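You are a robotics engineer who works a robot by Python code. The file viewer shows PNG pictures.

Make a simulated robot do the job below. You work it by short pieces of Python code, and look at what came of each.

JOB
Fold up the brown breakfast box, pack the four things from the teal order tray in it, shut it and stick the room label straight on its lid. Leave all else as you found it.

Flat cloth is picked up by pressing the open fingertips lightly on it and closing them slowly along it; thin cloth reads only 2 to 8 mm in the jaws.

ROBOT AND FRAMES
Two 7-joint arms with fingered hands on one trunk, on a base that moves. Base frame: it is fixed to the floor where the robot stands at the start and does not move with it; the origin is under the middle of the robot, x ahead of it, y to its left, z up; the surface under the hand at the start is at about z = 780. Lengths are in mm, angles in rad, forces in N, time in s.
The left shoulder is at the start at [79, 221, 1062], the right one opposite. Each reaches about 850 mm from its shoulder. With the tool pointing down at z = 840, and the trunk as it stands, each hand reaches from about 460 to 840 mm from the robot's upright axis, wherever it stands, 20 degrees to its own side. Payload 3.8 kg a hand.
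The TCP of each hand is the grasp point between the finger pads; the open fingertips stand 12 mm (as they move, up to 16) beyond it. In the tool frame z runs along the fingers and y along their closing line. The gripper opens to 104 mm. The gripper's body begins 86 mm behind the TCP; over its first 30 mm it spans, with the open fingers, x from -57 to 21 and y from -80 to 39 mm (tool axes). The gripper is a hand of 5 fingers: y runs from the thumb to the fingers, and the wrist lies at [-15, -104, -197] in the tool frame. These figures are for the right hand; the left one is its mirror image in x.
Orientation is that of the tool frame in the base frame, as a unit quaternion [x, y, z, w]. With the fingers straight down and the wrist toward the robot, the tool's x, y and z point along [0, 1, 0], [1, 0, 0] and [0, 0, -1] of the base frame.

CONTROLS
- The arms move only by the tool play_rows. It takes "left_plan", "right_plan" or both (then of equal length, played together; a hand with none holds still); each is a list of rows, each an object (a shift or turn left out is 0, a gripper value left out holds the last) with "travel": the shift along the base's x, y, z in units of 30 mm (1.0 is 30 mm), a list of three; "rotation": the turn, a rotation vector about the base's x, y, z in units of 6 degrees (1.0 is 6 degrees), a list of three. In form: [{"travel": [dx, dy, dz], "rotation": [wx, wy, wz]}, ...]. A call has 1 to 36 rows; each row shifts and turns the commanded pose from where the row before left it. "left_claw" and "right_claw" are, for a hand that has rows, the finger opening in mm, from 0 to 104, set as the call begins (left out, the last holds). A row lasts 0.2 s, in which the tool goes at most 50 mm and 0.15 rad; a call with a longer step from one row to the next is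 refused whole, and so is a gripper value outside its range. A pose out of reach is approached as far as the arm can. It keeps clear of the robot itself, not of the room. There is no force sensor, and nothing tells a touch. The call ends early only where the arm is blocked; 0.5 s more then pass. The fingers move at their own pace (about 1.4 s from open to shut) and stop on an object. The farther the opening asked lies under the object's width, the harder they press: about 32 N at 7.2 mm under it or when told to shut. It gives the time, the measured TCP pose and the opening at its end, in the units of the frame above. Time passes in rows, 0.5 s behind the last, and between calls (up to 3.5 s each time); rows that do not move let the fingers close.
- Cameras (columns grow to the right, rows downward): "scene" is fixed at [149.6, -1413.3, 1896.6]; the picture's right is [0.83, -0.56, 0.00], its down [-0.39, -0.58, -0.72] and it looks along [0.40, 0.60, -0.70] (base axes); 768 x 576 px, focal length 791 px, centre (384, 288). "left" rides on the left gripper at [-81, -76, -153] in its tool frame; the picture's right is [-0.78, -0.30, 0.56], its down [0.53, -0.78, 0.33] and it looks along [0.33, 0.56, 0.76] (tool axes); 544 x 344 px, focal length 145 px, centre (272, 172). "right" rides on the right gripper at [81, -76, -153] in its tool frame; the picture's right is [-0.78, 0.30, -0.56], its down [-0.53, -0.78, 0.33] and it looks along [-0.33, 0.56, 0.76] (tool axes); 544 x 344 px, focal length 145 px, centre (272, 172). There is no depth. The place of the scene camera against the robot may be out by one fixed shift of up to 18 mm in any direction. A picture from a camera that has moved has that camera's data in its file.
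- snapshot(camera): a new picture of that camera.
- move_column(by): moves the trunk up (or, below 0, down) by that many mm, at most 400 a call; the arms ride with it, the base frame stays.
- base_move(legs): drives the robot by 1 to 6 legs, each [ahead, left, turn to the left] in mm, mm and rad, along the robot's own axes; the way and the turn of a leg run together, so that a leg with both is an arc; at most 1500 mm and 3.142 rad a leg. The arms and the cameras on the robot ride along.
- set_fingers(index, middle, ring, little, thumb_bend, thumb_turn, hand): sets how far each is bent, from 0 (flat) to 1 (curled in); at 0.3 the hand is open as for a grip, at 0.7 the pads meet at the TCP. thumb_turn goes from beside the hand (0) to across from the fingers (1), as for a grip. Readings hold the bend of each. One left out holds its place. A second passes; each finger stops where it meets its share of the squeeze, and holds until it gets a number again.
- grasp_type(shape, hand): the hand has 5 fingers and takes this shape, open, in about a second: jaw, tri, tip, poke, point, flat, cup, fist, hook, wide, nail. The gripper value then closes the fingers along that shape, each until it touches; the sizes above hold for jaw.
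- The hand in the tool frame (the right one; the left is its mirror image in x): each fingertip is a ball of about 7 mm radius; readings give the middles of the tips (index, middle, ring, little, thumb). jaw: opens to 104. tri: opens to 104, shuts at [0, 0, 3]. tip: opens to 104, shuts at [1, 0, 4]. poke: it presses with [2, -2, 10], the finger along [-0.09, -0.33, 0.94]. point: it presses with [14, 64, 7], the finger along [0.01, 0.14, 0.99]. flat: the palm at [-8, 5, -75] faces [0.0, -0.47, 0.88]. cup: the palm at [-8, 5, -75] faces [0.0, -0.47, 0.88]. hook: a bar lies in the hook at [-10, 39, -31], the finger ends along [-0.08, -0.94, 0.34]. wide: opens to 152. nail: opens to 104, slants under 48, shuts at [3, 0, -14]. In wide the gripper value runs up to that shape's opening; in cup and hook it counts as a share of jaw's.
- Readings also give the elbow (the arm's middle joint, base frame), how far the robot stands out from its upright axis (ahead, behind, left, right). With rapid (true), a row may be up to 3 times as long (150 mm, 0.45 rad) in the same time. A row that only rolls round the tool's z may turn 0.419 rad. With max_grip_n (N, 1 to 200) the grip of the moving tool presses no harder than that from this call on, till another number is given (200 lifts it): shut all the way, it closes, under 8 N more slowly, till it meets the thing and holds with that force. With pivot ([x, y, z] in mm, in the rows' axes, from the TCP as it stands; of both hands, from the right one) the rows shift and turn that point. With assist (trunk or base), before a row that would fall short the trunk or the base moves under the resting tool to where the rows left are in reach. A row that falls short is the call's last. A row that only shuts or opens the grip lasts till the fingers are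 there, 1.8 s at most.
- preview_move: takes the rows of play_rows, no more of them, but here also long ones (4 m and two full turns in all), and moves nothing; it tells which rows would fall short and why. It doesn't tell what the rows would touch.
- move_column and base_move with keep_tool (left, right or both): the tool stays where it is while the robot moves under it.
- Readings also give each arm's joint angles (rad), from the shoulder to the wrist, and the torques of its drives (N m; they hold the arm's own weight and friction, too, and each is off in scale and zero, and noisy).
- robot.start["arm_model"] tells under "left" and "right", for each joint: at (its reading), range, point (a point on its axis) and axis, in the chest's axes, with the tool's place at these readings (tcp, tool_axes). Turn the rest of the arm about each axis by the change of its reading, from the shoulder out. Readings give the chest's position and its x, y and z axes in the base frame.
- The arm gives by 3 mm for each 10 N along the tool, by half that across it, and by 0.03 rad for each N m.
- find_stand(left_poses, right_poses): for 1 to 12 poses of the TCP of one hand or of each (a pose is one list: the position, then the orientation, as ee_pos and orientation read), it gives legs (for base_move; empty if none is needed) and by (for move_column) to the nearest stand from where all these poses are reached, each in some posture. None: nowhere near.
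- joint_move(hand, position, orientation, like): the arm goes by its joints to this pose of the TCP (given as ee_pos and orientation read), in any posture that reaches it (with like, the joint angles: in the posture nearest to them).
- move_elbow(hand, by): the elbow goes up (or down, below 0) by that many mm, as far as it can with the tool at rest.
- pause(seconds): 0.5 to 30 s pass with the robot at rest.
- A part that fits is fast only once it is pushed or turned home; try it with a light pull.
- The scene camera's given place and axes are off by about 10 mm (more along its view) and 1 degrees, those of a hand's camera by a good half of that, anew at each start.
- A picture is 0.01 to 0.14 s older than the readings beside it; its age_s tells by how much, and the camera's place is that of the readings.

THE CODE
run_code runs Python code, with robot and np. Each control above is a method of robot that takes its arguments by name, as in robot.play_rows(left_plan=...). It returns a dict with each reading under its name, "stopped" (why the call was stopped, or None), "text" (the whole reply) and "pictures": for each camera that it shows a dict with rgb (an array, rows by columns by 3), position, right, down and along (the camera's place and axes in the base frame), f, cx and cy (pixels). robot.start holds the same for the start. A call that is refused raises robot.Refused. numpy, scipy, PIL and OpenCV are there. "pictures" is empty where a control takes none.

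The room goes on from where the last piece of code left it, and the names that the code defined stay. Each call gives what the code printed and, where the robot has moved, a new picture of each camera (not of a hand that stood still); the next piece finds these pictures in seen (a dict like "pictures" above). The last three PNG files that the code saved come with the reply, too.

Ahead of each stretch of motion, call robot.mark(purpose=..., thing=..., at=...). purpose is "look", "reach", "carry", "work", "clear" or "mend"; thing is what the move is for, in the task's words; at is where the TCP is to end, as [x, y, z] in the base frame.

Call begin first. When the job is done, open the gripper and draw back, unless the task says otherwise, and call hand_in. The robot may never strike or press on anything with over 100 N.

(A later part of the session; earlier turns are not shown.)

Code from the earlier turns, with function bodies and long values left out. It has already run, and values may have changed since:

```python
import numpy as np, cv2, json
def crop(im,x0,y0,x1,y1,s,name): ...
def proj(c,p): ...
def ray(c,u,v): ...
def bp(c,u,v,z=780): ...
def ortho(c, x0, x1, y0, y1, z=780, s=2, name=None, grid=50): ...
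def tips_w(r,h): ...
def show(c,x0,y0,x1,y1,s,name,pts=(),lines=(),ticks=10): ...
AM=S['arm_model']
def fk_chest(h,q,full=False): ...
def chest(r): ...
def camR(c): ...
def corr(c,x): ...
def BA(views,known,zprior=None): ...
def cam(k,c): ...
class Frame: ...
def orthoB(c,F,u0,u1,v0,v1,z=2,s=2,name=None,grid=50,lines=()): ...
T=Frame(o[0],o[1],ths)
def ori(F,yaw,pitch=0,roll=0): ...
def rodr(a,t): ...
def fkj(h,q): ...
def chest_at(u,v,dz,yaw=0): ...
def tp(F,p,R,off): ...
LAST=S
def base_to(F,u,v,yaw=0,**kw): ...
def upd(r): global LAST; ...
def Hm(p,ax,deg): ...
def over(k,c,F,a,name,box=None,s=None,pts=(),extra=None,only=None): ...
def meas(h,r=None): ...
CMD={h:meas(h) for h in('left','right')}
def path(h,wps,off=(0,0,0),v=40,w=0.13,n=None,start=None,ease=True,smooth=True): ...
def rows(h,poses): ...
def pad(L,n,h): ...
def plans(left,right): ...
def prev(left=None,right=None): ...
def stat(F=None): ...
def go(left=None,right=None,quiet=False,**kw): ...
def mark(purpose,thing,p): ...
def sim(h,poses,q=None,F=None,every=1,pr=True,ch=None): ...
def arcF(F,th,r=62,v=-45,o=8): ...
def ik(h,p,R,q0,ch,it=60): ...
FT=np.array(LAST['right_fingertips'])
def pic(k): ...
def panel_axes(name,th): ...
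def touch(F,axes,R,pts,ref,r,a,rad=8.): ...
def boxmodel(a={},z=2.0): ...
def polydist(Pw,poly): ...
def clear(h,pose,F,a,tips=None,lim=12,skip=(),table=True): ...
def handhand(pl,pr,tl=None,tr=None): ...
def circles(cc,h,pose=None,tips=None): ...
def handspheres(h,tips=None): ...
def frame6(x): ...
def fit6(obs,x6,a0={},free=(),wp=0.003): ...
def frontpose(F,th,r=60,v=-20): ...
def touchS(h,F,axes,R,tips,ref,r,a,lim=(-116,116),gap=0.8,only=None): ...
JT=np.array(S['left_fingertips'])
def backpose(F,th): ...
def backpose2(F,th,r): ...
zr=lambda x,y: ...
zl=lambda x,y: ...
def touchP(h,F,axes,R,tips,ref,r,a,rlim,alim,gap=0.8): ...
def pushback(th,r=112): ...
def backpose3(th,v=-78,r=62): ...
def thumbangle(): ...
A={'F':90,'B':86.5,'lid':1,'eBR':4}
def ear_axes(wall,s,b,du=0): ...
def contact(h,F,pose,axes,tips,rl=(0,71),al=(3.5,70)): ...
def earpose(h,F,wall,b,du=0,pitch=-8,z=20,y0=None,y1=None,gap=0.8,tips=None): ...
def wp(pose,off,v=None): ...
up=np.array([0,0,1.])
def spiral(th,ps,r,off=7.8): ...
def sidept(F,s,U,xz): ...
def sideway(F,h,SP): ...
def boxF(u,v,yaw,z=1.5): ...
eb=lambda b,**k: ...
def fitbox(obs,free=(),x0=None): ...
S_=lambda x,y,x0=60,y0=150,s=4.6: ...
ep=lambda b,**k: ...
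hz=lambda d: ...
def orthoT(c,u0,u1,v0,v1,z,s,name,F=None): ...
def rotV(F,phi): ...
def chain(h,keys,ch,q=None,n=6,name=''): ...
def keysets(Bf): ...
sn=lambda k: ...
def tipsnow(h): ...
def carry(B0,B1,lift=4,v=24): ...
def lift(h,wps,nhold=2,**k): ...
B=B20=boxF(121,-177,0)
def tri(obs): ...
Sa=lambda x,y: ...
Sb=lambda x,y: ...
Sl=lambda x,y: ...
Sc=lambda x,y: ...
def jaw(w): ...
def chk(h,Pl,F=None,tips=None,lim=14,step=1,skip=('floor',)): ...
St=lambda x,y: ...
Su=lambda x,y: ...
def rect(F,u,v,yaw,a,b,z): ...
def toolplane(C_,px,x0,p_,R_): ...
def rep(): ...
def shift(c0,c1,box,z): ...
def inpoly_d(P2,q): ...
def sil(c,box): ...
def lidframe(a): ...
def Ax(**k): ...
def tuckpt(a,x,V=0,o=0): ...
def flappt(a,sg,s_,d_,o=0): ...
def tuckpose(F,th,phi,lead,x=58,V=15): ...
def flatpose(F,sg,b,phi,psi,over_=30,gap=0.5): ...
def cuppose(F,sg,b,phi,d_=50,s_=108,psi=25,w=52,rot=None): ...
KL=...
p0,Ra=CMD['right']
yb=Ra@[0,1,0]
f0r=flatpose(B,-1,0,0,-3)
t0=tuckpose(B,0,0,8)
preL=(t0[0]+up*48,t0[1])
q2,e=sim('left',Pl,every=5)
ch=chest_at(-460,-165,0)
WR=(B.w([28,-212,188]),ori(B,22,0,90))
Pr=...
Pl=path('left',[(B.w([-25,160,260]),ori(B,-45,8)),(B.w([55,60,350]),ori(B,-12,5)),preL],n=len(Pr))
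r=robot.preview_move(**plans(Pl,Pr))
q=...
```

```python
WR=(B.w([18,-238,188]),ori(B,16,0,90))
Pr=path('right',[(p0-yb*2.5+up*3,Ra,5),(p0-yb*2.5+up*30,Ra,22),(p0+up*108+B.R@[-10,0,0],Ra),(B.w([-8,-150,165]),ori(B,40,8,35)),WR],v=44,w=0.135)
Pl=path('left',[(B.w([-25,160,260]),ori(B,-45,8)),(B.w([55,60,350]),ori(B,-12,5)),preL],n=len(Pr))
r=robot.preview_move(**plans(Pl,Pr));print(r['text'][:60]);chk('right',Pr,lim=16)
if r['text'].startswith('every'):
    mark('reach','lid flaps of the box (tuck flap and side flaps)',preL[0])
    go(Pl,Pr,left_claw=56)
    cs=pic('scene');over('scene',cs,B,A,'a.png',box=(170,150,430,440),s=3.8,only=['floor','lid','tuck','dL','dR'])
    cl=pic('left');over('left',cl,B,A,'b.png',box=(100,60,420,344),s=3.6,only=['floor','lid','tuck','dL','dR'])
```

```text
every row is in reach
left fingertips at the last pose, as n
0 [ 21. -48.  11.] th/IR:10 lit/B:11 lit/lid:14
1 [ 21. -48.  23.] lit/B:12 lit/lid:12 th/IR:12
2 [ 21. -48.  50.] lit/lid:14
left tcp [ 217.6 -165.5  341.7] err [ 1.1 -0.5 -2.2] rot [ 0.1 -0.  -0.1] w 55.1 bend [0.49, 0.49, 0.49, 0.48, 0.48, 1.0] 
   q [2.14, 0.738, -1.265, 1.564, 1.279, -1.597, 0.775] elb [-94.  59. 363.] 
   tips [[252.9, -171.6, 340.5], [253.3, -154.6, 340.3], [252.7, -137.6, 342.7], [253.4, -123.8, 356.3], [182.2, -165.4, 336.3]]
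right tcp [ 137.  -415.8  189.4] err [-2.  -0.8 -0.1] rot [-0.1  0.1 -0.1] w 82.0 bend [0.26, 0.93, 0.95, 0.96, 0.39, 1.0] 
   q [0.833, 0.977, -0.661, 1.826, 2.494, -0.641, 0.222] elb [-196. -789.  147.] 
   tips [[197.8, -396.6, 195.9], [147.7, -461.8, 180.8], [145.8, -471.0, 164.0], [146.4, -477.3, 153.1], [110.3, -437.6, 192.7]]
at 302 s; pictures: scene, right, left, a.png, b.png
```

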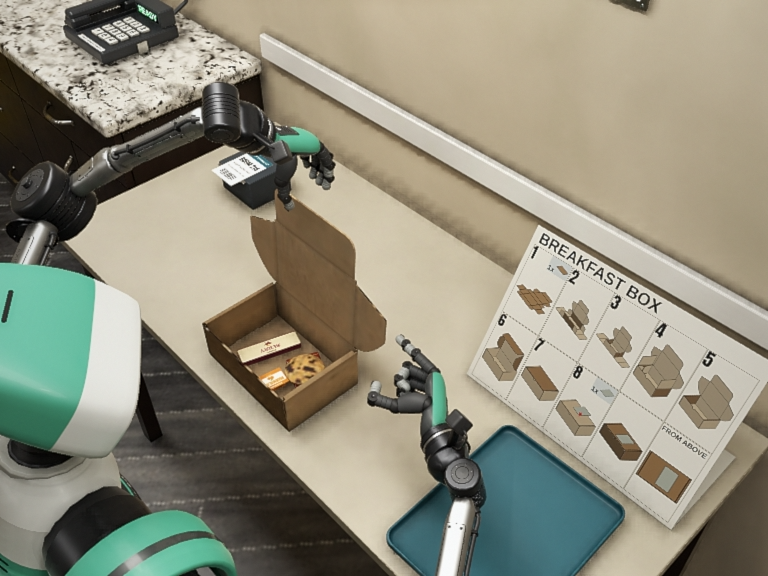

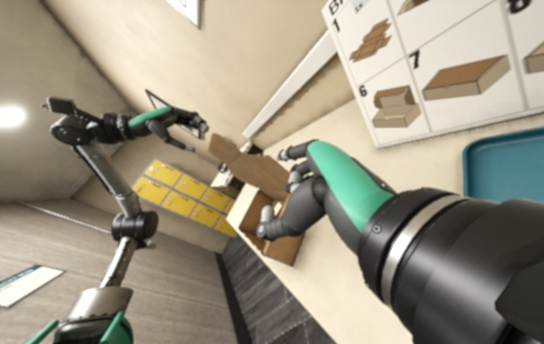

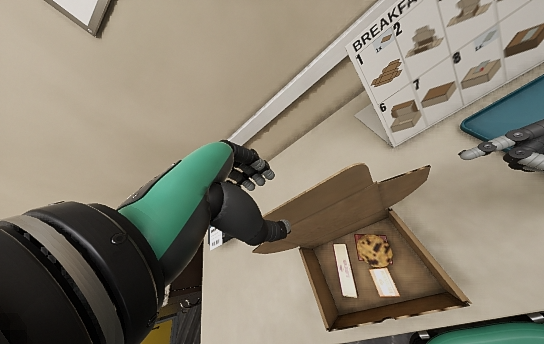

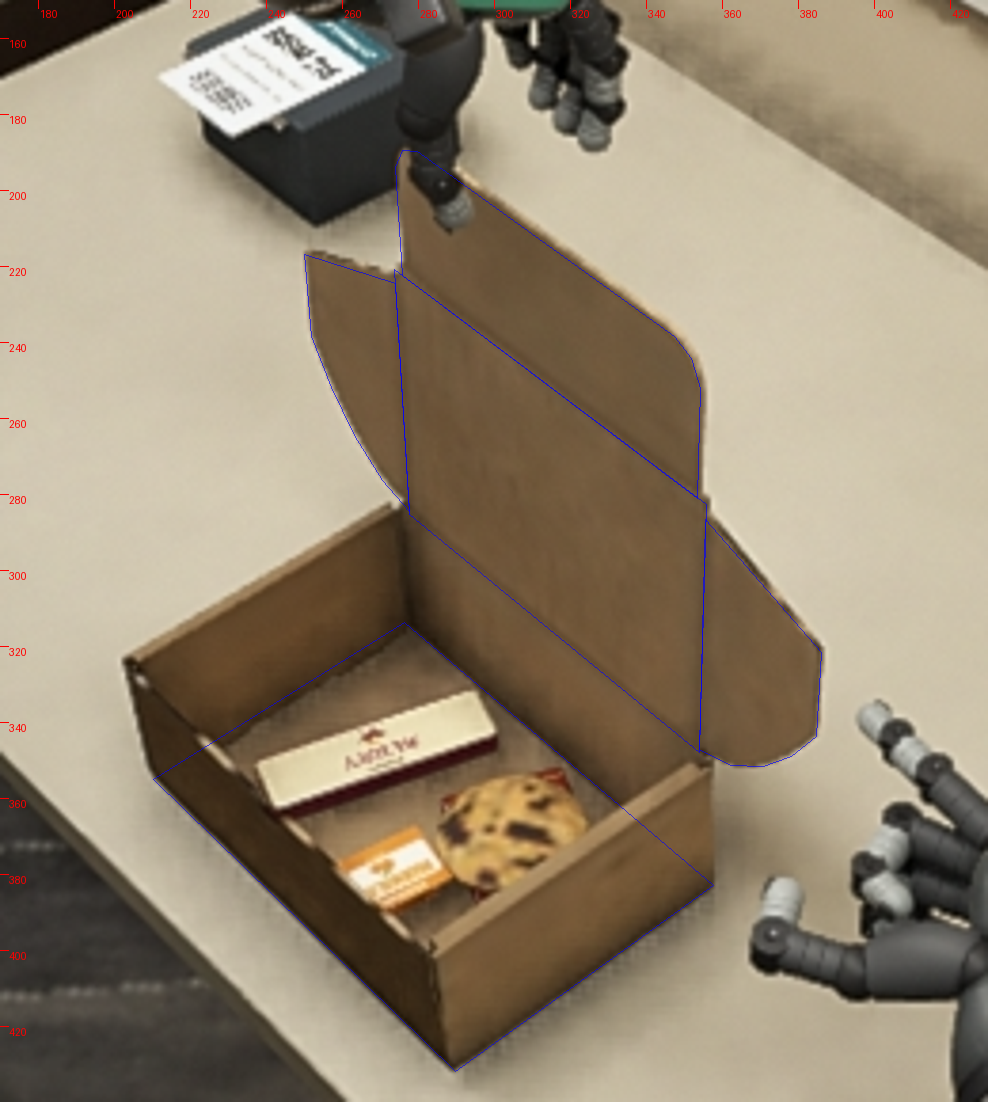

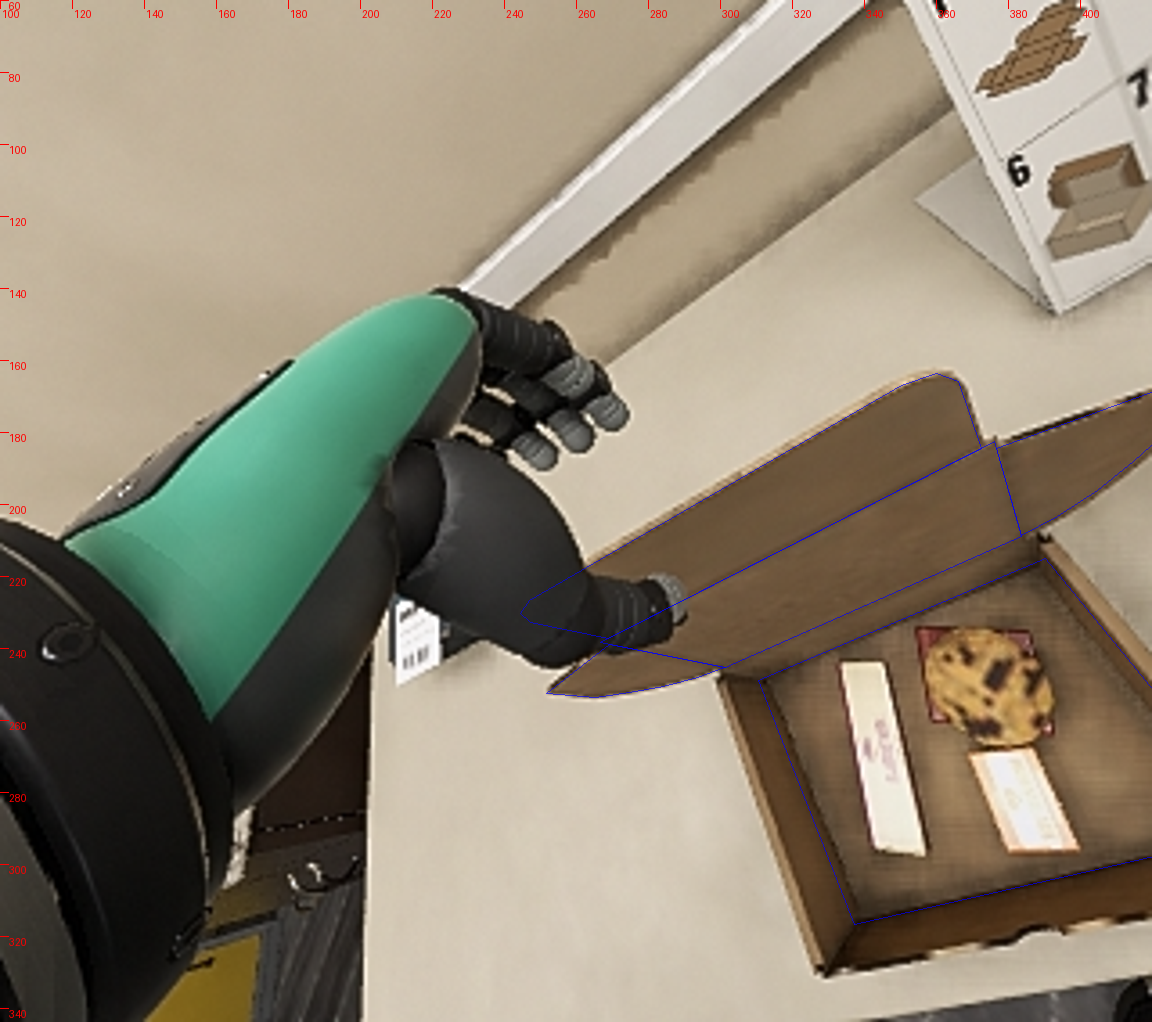

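```python
cl6=cl;cs6=cs
mark('reach','lid flaps of the box: stand square in front of it',preL[0])
base_to(T,-460,-165,0,keep_tool='both');stat()
x,y,hd=LAST['robot x, y, heading'];print(T.l([x,y,780]).round(1),np.degrees(hd-T.th),LAST['time_s'])
for h in('left','right'): CMD[h]=meas(h)
cs=sn('scene');over('scene',cs,B,A,'a.png',box=(170,150,430,440),s=3.8,only=['floor','lid','tuck','dL','dR'])
cl=sn('left');over('left',cl,B,A,'b.png',box=(180,100,500,344),s=3.8,only=['floor','lid','tuck','dL','dR'])
```

```text
left tcp [ 215.6 -165.8  342.9] err [-0.9 -0.8 -1. ] rot [-0.1 -0.   0.1] w 55.1 bend [0.49, 0.49, 0.49, 0.48, 0.48, 1.0] 
   q [2.194, 0.119, -1.354, 0.939, 1.192, -1.503, 0.794] elb [-116.   62.  394.] 
   tips [[250.9, -171.7, 341.8], [251.3, -154.7, 341.5], [250.6, -137.7, 343.8], [251.3, -123.9, 357.3], [180.3, -165.9, 337.5]]
right tcp [ 137.5 -414.2  189.5] err [-1.5  0.8 -0. ] rot [-0.   0.1 -0.3] w 82.0 bend [0.26, 0.93, 0.95, 0.96, 0.39, 1.0] 
   q [0.99, 0.937, -0.557, 1.216, 2.578, -1.189, 0.099] elb [-239. -615.  159.] 
   tips [[198.3, -395.2, 196.0], [147.9, -460.2, 180.9], [146.1, -469.5, 164.0], [146.7, -475.8, 153.1], [110.7, -435.9, 192.9]]
[-464.7 -166.5    0. ] -0.30981687117730017 306.9
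at 307 s; pictures: scene, a.png, b.png
```

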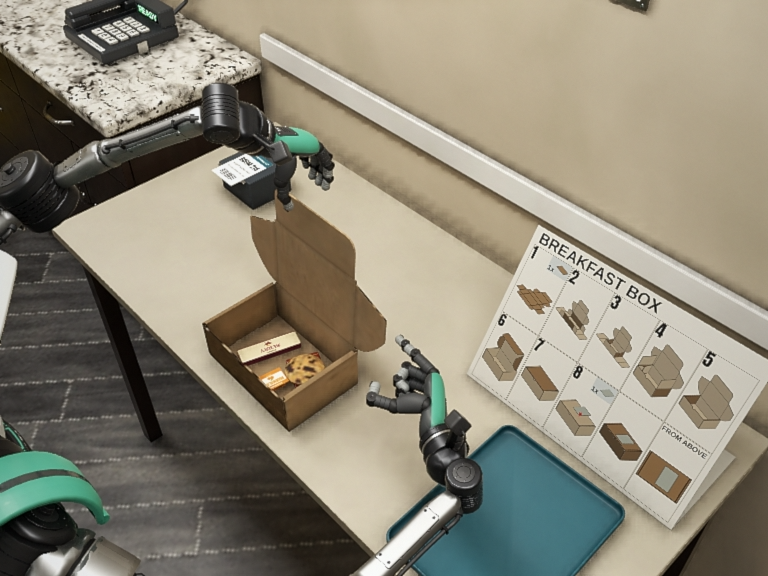

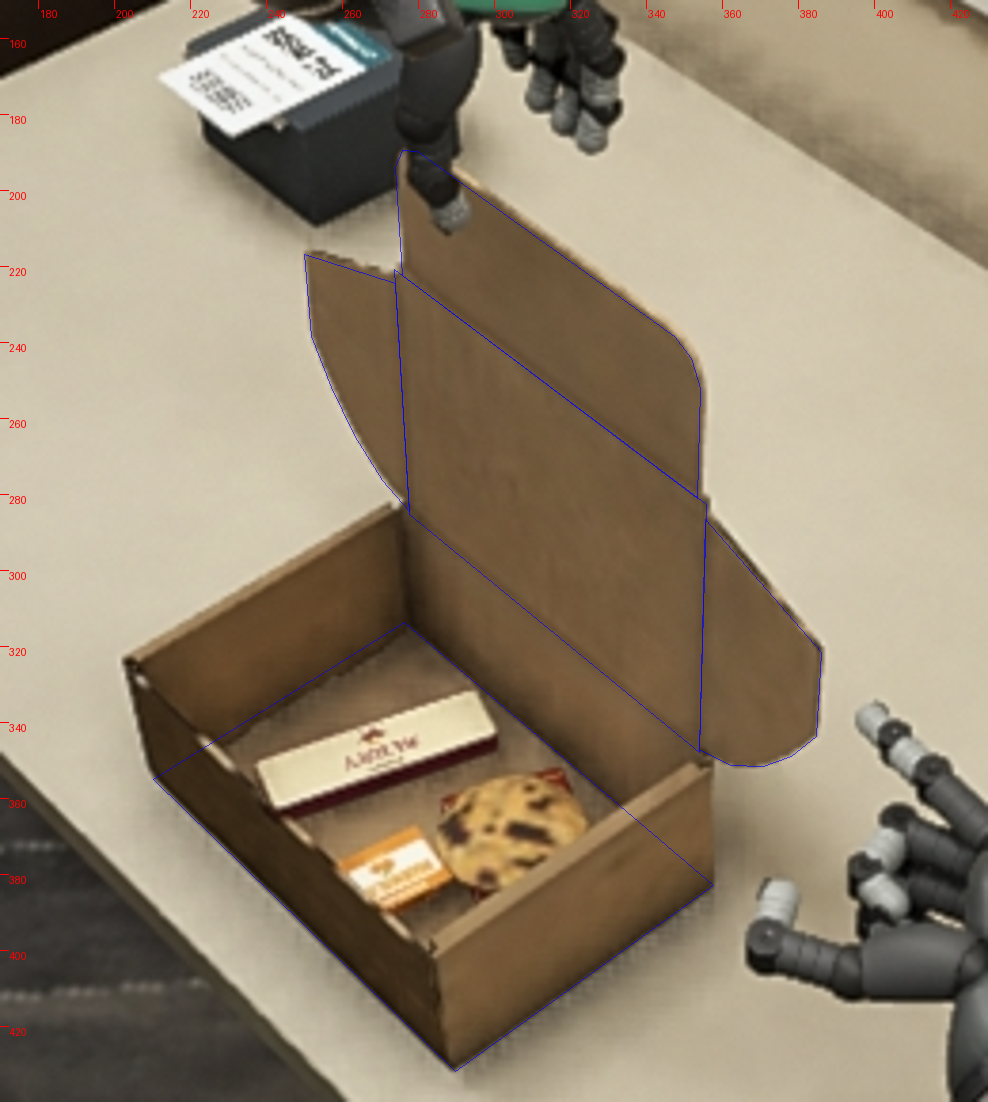

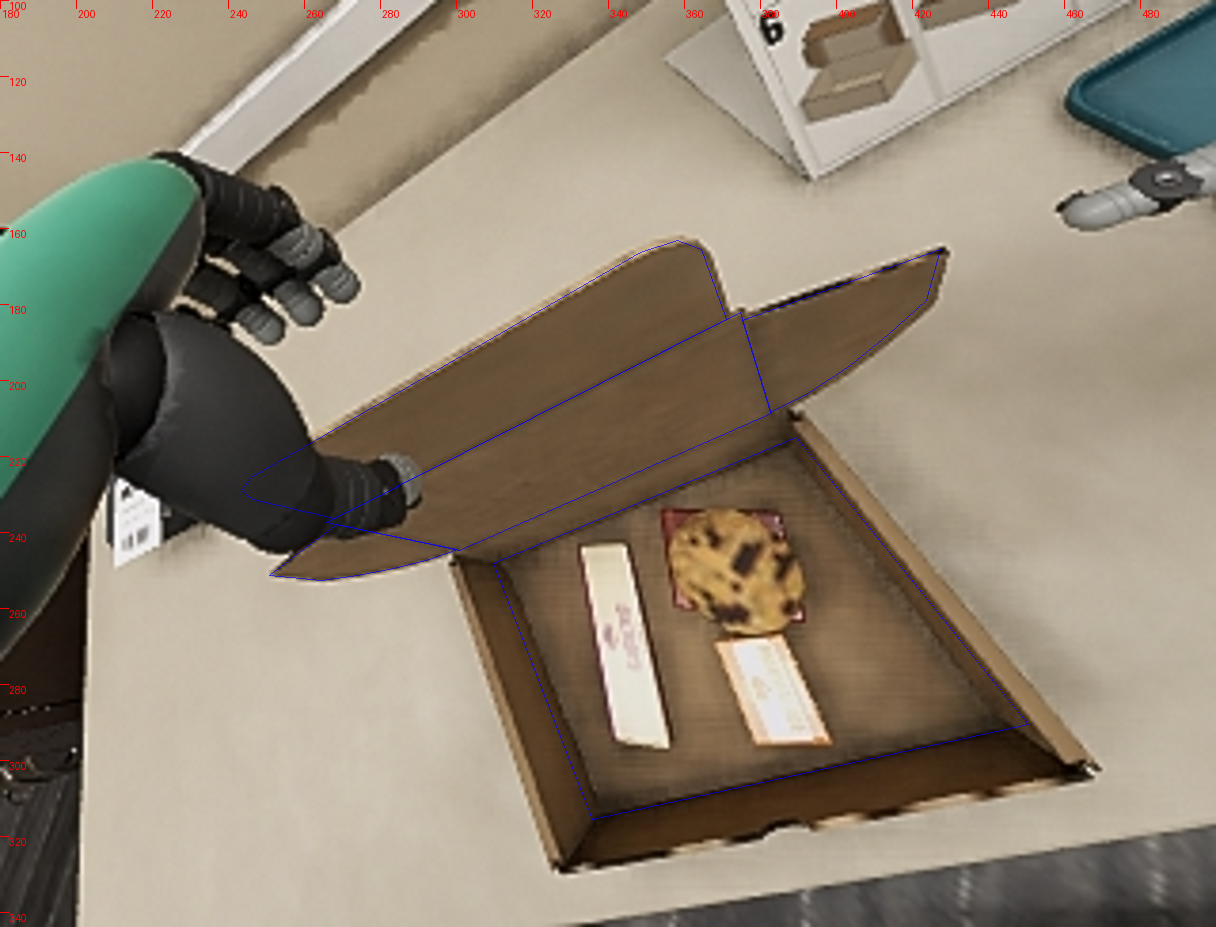

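```python
t0=tuckpose(B,0,2,6,x=57,V=5);t0=(t0[0]+t0[1]@[3,0,0],t0[1])
mark('reach','tuck flap of the lid',t0[0])
upd(robot.grasp_type(shape='flat',hand='right'));upd(robot.grasp_type(shape='tri',hand='left'))
go(left=path('left',[(t0[0]+up*20,t0[1],14),t0],v=10),left_claw=26,max_grip_n=14)
print(LAST['left_fingertips'],LAST['right_fingertips'])
cl=pic('left');over('left',cl,B,A,'b.png',box=(200,120,400,280),s=6,only=['lid','tuck','dL','dR'],pts=list(tips_w(LAST,'left')))
cr=sn('right');over('right',cr,B,A,'c.png',box=(150,80,330,240),s=6,only=['lid','tuck','dL','dR'],pts=list(tips_w(LAST,'left')))
```

```text
left tcp [ 209.2 -173.5  295.3] err [-0.1 -1.5  0.1] rot [-0.1 -0.   0.1] w 24.9 bend [0.6, 0.6, 0.95, 0.96, 0.61, 1.0] 
   q [2.11, 0.185, -1.374, 1.115, 1.143, -1.482, 0.906] elb [-107.   81.  368.] 
   tips [[229.4, -181.5, 293.3], [228.9, -163.8, 293.9], [198.6, -148.4, 349.7], [197.7, -137.2, 355.9], [189.5, -173.4, 290.8]]
right tcp [ 137.4 -414.2  189.6] err [-0.1  0.   0.1] rot [0. 0. 0.] w 95.8 bend [0.01, 0.0, 0.0, 0.0, 0.7, 0.0] 
   q [0.99, 0.937, -0.557, 1.216, 2.578, -1.189, 0.099] elb [-239. -615.  159.] 
   tips [[236.1, -411.6, 200.4], [244.6, -404.3, 179.3], [237.0, -411.2, 155.9], [219.7, -428.2, 134.3], [205.1, -444.0, 229.1]]
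[[-8.1, 20.0, 3.5], [9.6, 19.6, 2.9], [25.0, -6.4, -55.1], [36.2, -6.8, -61.3], [0.1, -20.0, 3.0]] [[11.0, 95.7, -24.2], [-10.1, 105.9, -19.5], [-33.5, 96.8, -24.1], [-55.1, 75.5, -35.8], [39.6, 57.0, -47.0]]
at 311 s; pictures: scene, right, left, b.png, c.png
```

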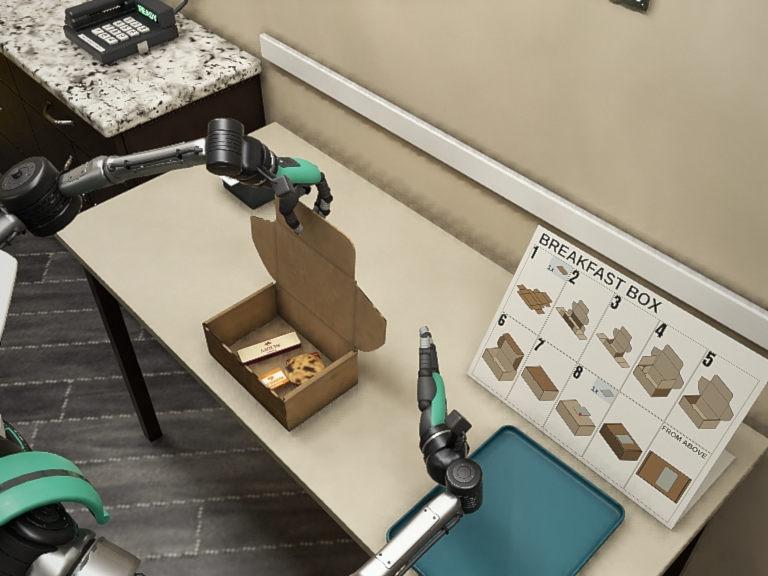

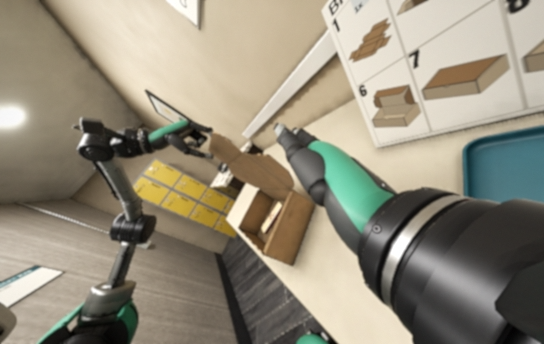

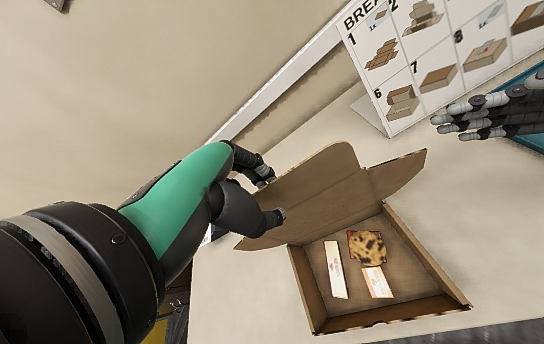

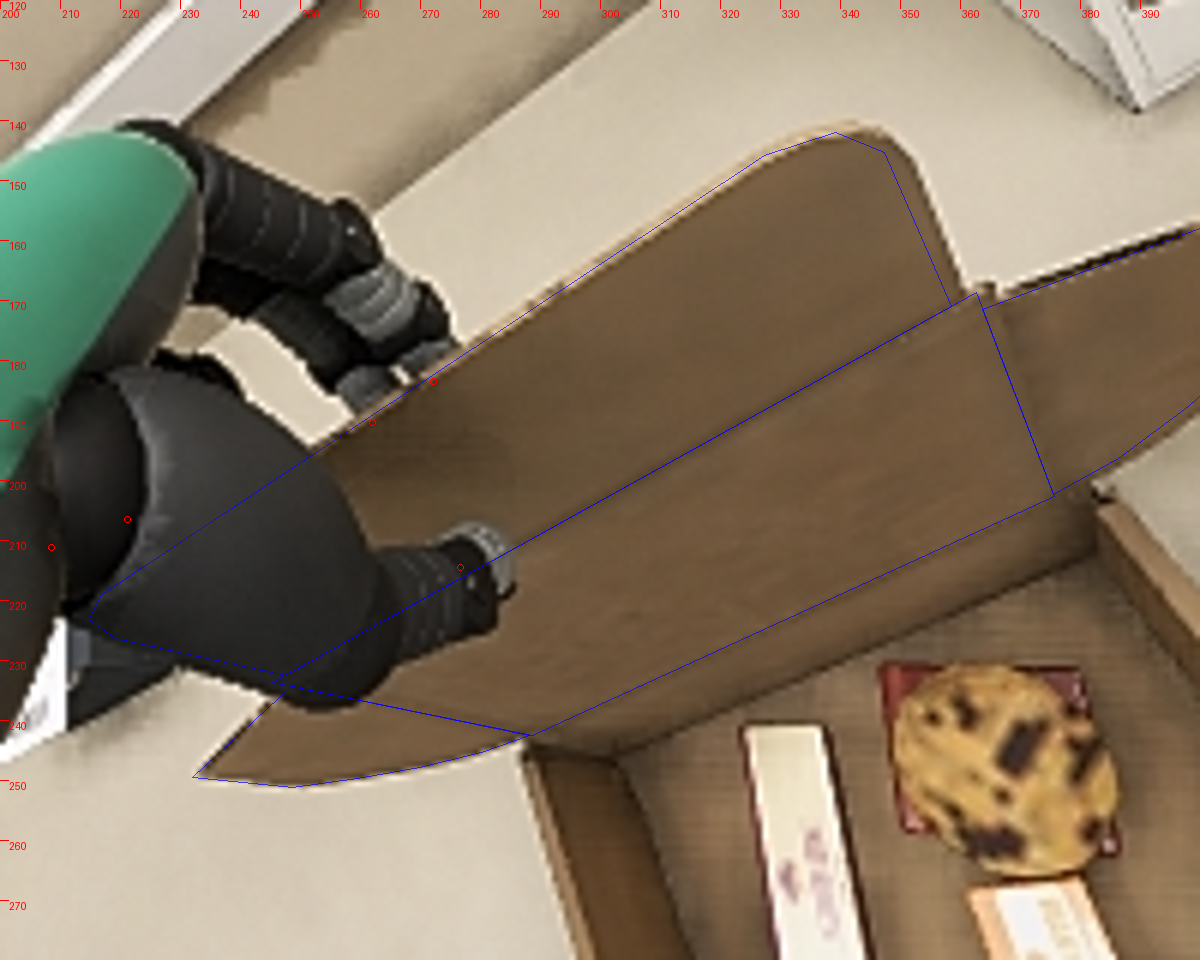

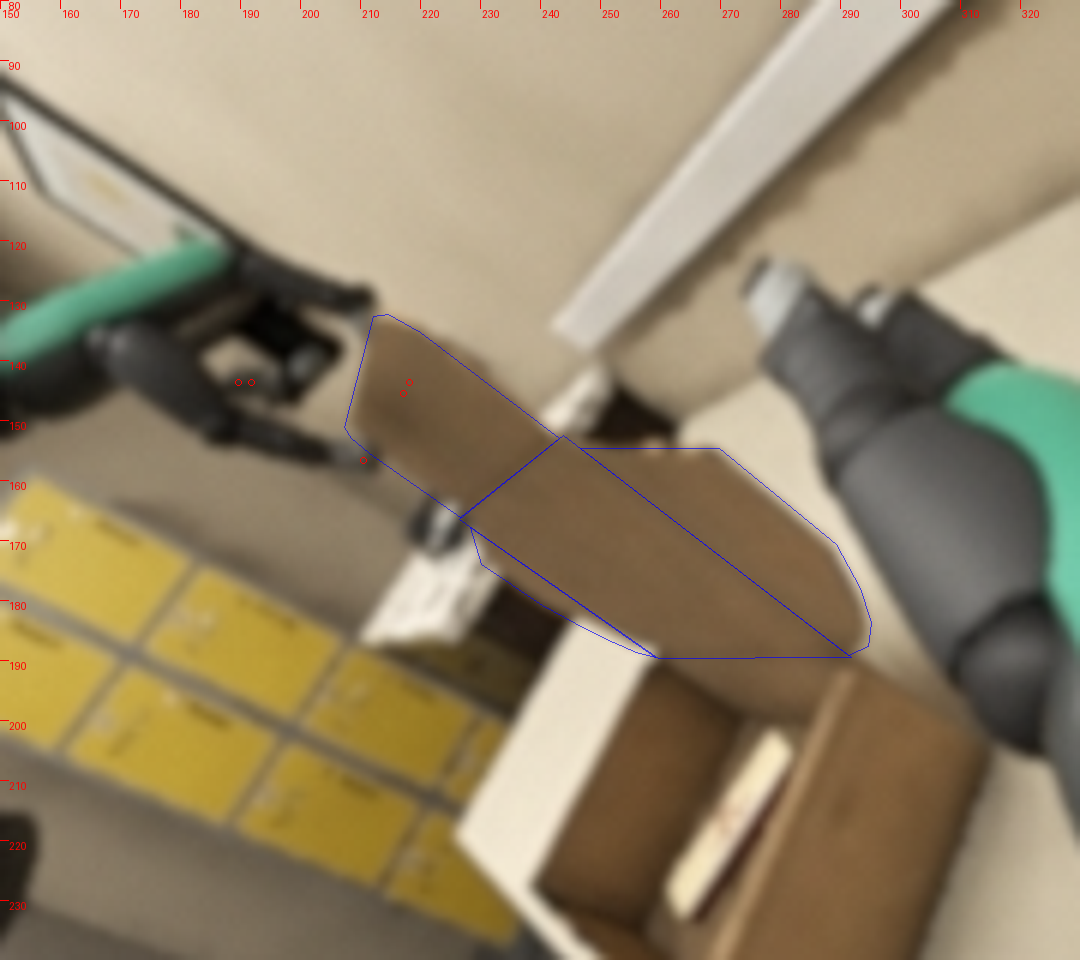

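```python
PJ=np.array([0.,0,3])
def tk(th,phi,lead,x=57): return tuckpose(B,th,phi,lead,x=x,V=5)
ths=np.array([0,10,25,50,75,100]);ph=[2,7,8,6,5,4];ld=[6,13,12,8,4,-2]
W=[tk(t,np.interp(t,ths,ph),np.interp(t,ths,ld)) for t in np.linspace(0,100,21)[1:]]
Pl=path('left',W,v=20,w=0.125);print(len(Pl));r=robot.preview_move(**plans(Pl,None));print(r['text'][:100])
q,e=sim('left',Pl,every=4)
print(clear('left',Pl[-1],B,Ax(tuck=100,lid=4),lim=25,skip=('tuck',)))
if r['text'].startswith('every'):
    mark('work','crease the tuck flap',Pl[-1][0])
    go(left=[CMD['left']]*5,left_claw=0,quiet=True);print(LAST['left_gripper_width'],LAST['left_fingertips'])
    cs=pic('scene');over('scene',cs,B,Ax(lid=2),'a.png',box=(170,150,430,440),s=3.8,only=['floor','lid','tuck','dL','dR'])
```

```text
15
every row is in reach
left fingertips at the last pose, as now bent (base frame): [[532.0, -548.0, 1
1 0.0 [ 2.11  0.23 -1.39  1.22  1.1  -1.46  0.97] mg 0.54 j 6 elb [-106.   95.  367.] wr [  75. -157.  477.]
5 0.0 [ 2.09  0.45 -1.53  1.82  0.62 -1.42  1.42] mg 0.59 j 6 elb [-118.  157.  354.] wr [ -28. -157.  394.]
9 0.0 [ 1.99  0.49 -1.74  2.05 -0.06 -1.56  1.72] mg 0.45 j 6 elb [-114.  167.  318.] wr [ -74. -157.  273.]
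13 0.0 [ 1.78  0.41 -1.93  1.9  -0.77 -1.72  1.89] mg 0.28 j 6 elb [-105.  148.  256.] wr [ -59. -157.  140.]
15 0.0 [ 1.66  0.37 -1.94  1.74 -1.01 -1.75  1.94] mg 0.25 j 6 elb [-106.  137.  224.] wr [ -37. -157.   93.]

0.2 [[-8.6, 4.7, 3.1], [7.4, 5.1, 4.0], [25.6, -6.8, -62.5], [35.9, -7.2, -68.4], [-0.5, -8.8, 2.9]]
at 313 s; pictures: scene, left, a.png
```

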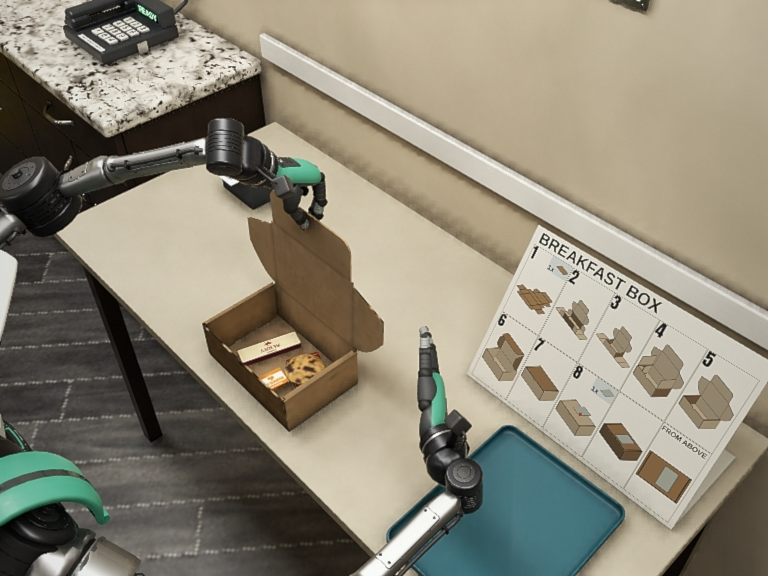

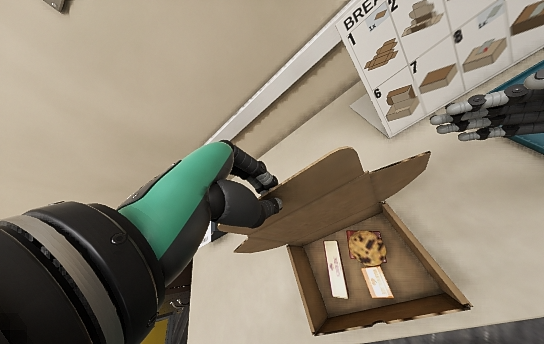

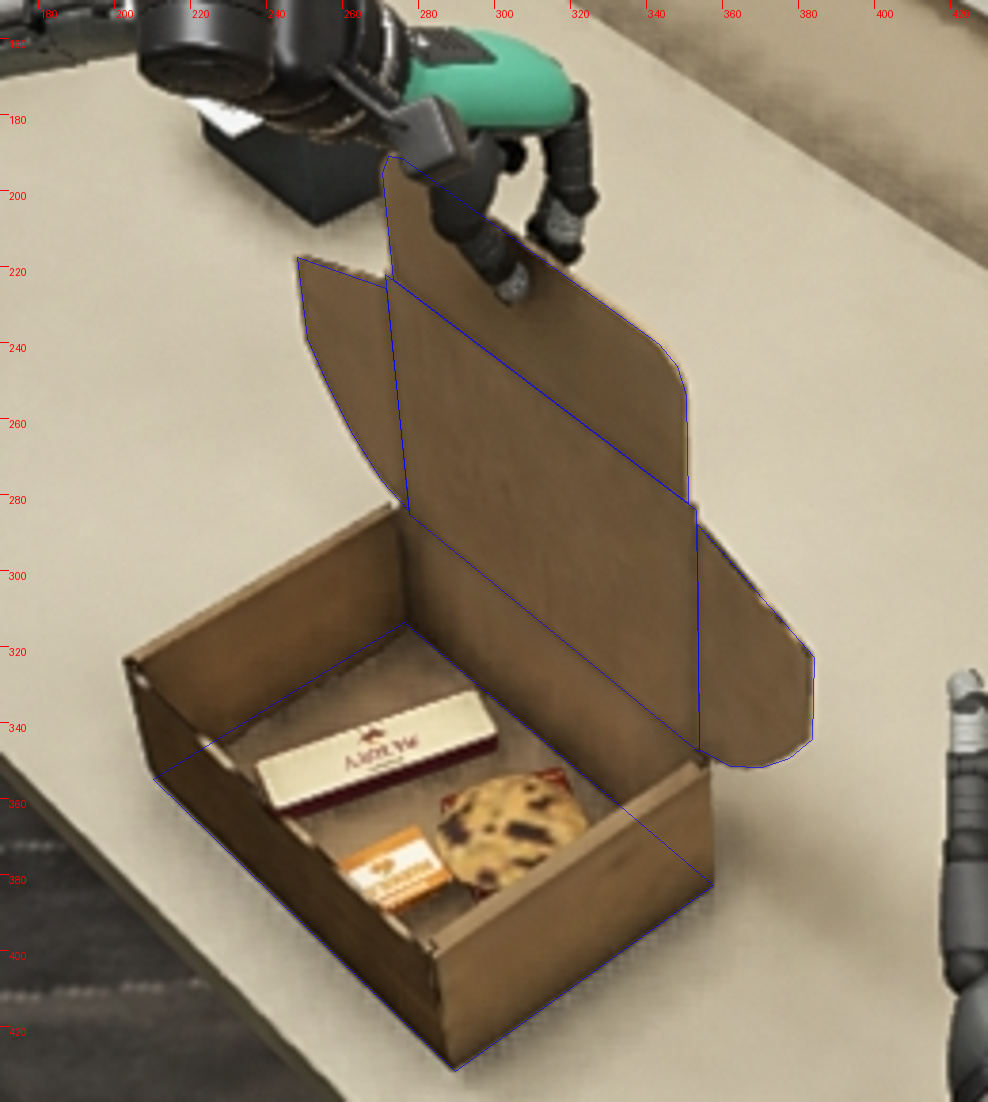

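```python
Pl=path('left',W,v=20,w=0.115)
go(left=Pl)
a_=Ax(lid=4,tuck=100)
cs=pic('scene');over('scene',cs,B,a_,'a.png',box=(170,150,430,440),s=3.8,only=['floor','lid','tuck','dL','dR','F'])
cr=sn('right');over('right',cr,B,a_,'c.png',box=(170,100,330,270),s=6,only=['floor','lid','tuck','dL','dR'])
```

```text
left tcp [ 139.  -172.6  225.8] err [-4.5 -0.6  1.1] rot [-0.1  0.   0.1] w 0.2 bend [0.7, 0.7, 1.0, 1.0, 0.71, 1.0] 
   q [1.759, 0.337, -2.047, 1.749, -0.923, -1.833, 1.988] elb [-103.  125.  249.] 
   tips [[141.7, -180.8, 232.0], [143.3, -162.6, 232.7], [74.0, -148.5, 212.2], [69.9, -135.5, 209.3], [143.9, -173.5, 219.6]]
right tcp [ 137.1 -414.2  190. ] err [-0.4  0.1  0.5] rot [0. 0. 0.] w 95.8 bend [0.01, 0.0, 0.0, 0.0, 0.7, 0.0] 
   q [0.99, 0.939, -0.555, 1.218, 2.578, -1.187, 0.101] elb [-239. -615.  159.] 
   tips [[235.8, -411.5, 200.8], [244.3, -404.2, 179.7], [236.7, -411.1, 156.3], [219.4, -428.2, 134.7], [204.8, -443.9, 229.5]]
at 317 s; pictures: scene, left, a.png, c.png
```

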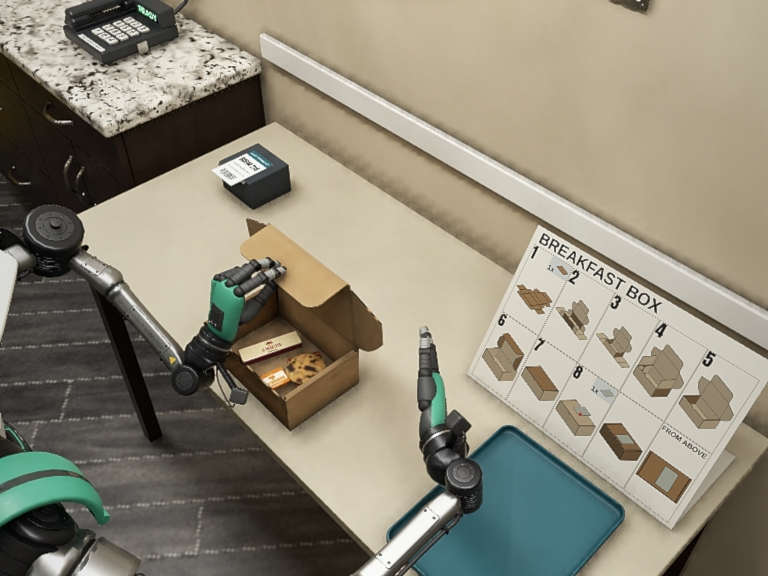

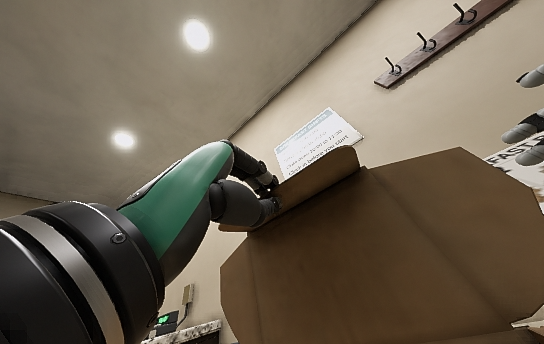

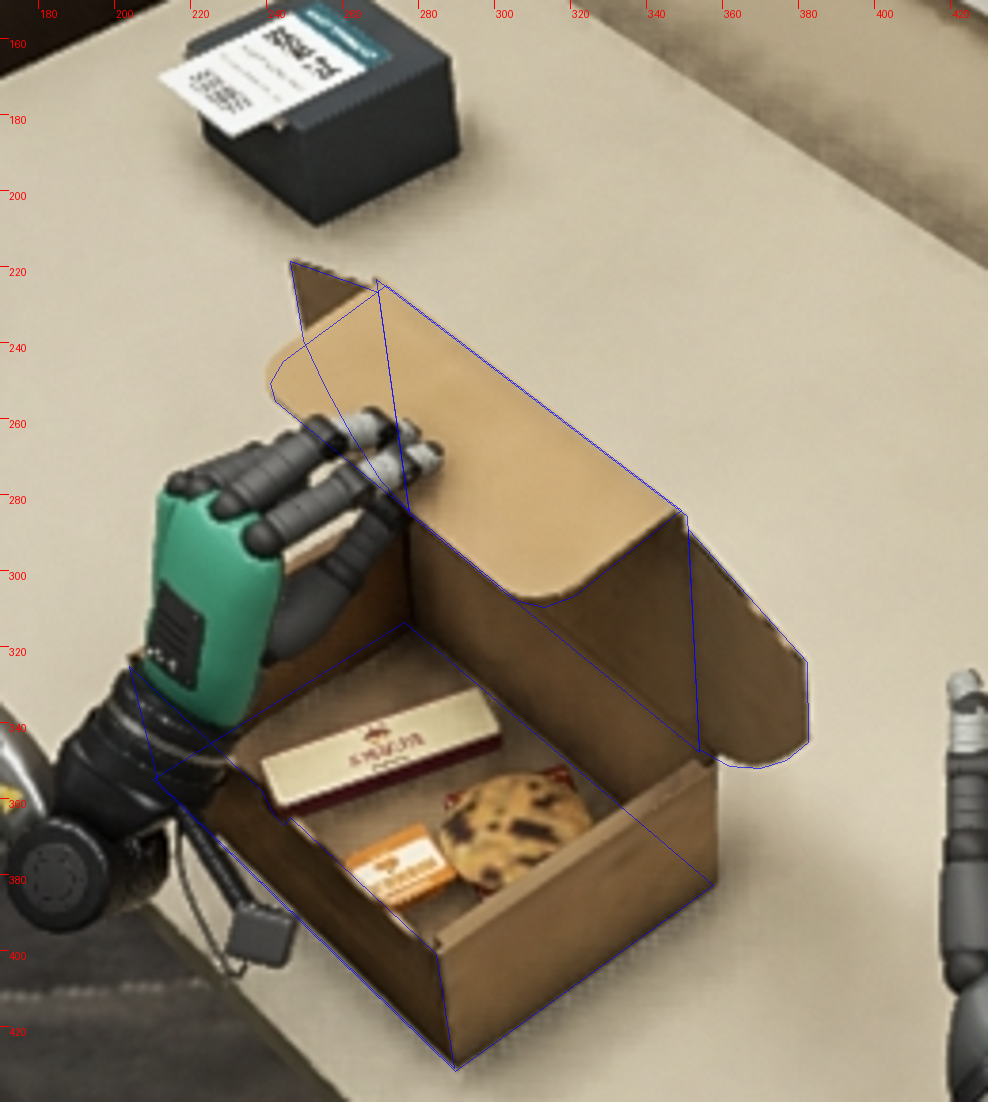

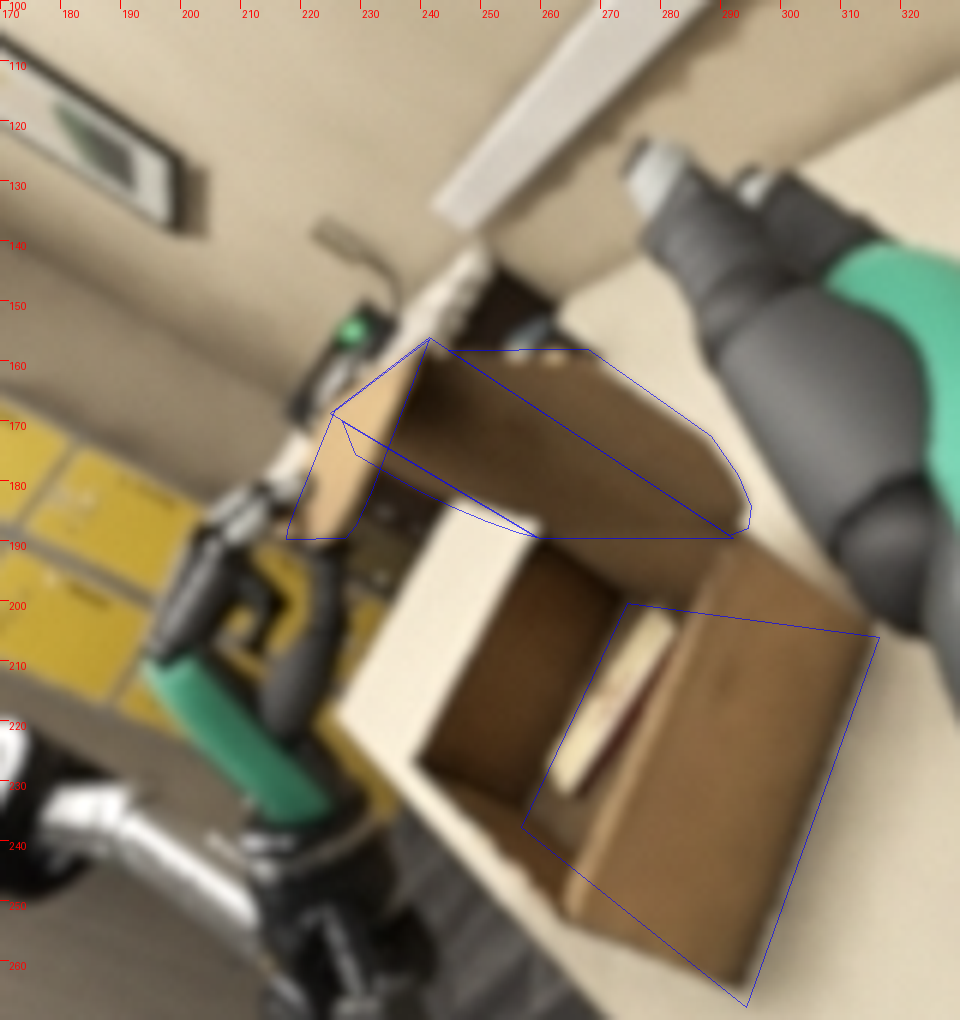

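```python
B21=boxF(123,-177,0);B=B21
WL=(B.w([16,232,188]),ori(B,-16,0,-90))
Pl=[CMD['left']]+path('left',[tk(85,3,-4,x=60),tk(70,1,-4,x=80),tk(62,0,-6,x=122),(B.w([-25,130,275]),ori(B,-4,22,-48)),WL],v=36,w=0.135)
print(len(Pl));r=robot.preview_move(**plans(Pl,None));print(r['text'][:100]);q,e=sim('left',Pl,every=4)
tt=np.array([[-8,33,3.5],[9.6,33,3],[25,-6,-55],[36,-7,-61],[0,-33,3]])
for i,q_ in enumerate(Pl[5:],5):
    s=clear('left',q_,B,Ax(tuck=55),tt,lim=15,table=False)
    if s: print(i,s)
```

```text
23
every row is in reach
left fingertips at the last pose, as now bent (base frame): [[495.0, -322.0, 9
1 0.0 [ 1.72  0.35 -2.01  1.74 -0.96 -1.8   1.97] mg 0.21 j 6 elb [-102.  131.  238.] wr [ -37. -157.   93.]
5 0.0 [ 1.72  0.49 -1.67  2.03 -0.49 -1.58  1.67] mg 0.43 j 6 elb [-114.  168.  247.] wr [ -77. -157.  212.]
9 0.0 [ 1.76  0.58 -1.27  2.21  0.22 -1.55  1.43] mg 0.31 j 4 elb [-124.  193.  270.] wr [-112. -125.  353.]
13 0.0 [ 1.56  1.05 -0.99  2.26  0.77 -0.94  1.4 ] mg 0.25 j 4 elb [-219.  297.  251.] wr [-78.  23. 367.]
17 0.0 [ 1.39  1.28 -0.94  1.99  1.91 -0.53  0.6 ] mg 0.53 j 4 elb [-280.  328.  250.] wr [-10. 157. 329.]
21 0.0 [ 1.07  1.1  -0.72  1.53  2.59 -0.89  0.09] mg 0.28 j 5 elb [-258.  306.  191.] wr [ 64. 248. 225.]
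23 0.0 [ 1.03  0.95 -0.66  1.28  2.63 -1.1   0.08] mg 0.23 j 5 elb [-236.  282.  163.] wr [ 93. 273. 174.]
5 idxT/tuck:1 midT/tuck:2 idx/tuck:14
at 317 s; pictures: scene
```

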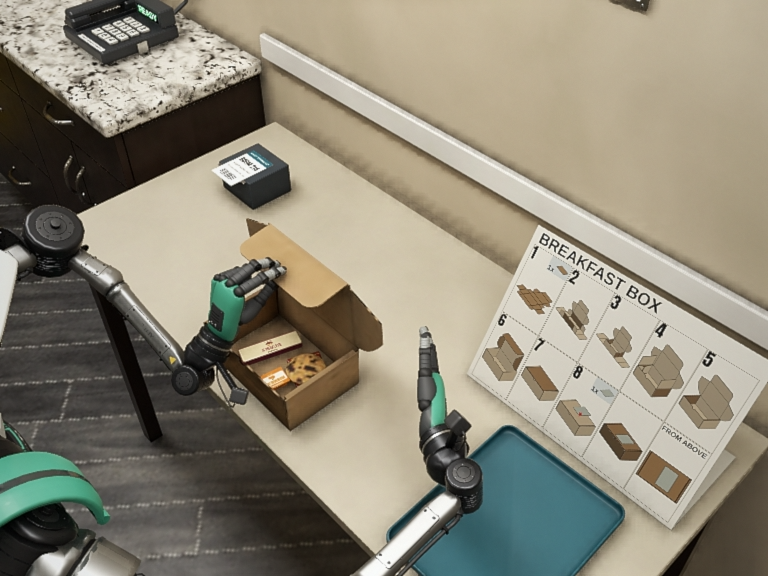

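```python
mark('clear','tuck flap',tk(62,0,-6,x=122)[0])
go(left=[CMD['left']]+path('left',[tk(84,3,-4,x=57)],v=8,w=0.1),left_claw=52,max_grip_n=200,quiet=True);print(LAST['left_gripper_width'],LAST['time_s'])
if LAST['left_gripper_width']>30:
    Pl=path('left',[tk(70,1,-4,x=80),tk(62,0,-6,x=122),(B.w([-25,130,275]),ori(B,-4,22,-48)),WL],v=36,w=0.135)
    mark('reach','left side flap of the lid',WL[0])
    go(left=Pl);upd(robot.grasp_type(shape='flat',hand='left'));print(LAST['left_fingertips'])
a_=Ax(lid=0,tuck=55)
cs=sn('scene');over('scene',cs,B,a_,'a.png',box=(170,150,430,440),s=3.8,only=['floor','lid','tuck','dL','dR','F'])
cr=sn('right');over('right',cr,B,a_,'c.png',box=(170,100,330,270),s=6,only=['floor','lid','tuck','dL','dR'])
cl=sn('left');over('left',cl,B,a_,'b.png',box=(214,100,374,270),s=6,only=['floor','lid','tuck','dL','dR'])
```

```text
51.8 319.8
left tcp [137.5  55.2 189.3] err [-1.5  0.2 -0.2] rot [ 0.2 -0.2  0. ] w 51.8 bend [0.5, 0.5, 0.95, 0.96, 0.5, 1.0] 
   q [1.086, 0.984, -0.77, 1.276, 2.714, -1.08, 0.033] elb [-237.  288.  174.] 
   tips [[167.7, 42.1, 197.5], [168.1, 41.7, 180.7], [145.8, 110.2, 164.9], [146.5, 117.3, 153.3], [104.5, 62.5, 189.0]]
right tcp [ 137.1 -414.1  189.6] err [-0.4  0.2  0.1] rot [-0.1 -0.1  0.2] w 95.8 bend [0.01, 0.0, 0.0, 0.0, 0.7, 0.0] 
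   q [0.99, 0.935, -0.557, 1.213, 2.578, -1.189, 0.098] elb [-239. -614.  161.] 
   tips [[235.8, -411.1, 200.5], [244.3, -403.8, 179.4], [236.8, -410.7, 156.0], [219.5, -427.9, 134.4], [204.9, -443.6, 229.2]]
[[-11.9, 94.1, -22.0], [9.3, 104.4, -17.0], [31.8, 89.7, -14.5], [55.8, 65.6, -26.6], [-45.3, 53.3, -45.1]]
at 325 s; pictures: scene, left, a.png, c.png, b.png
```

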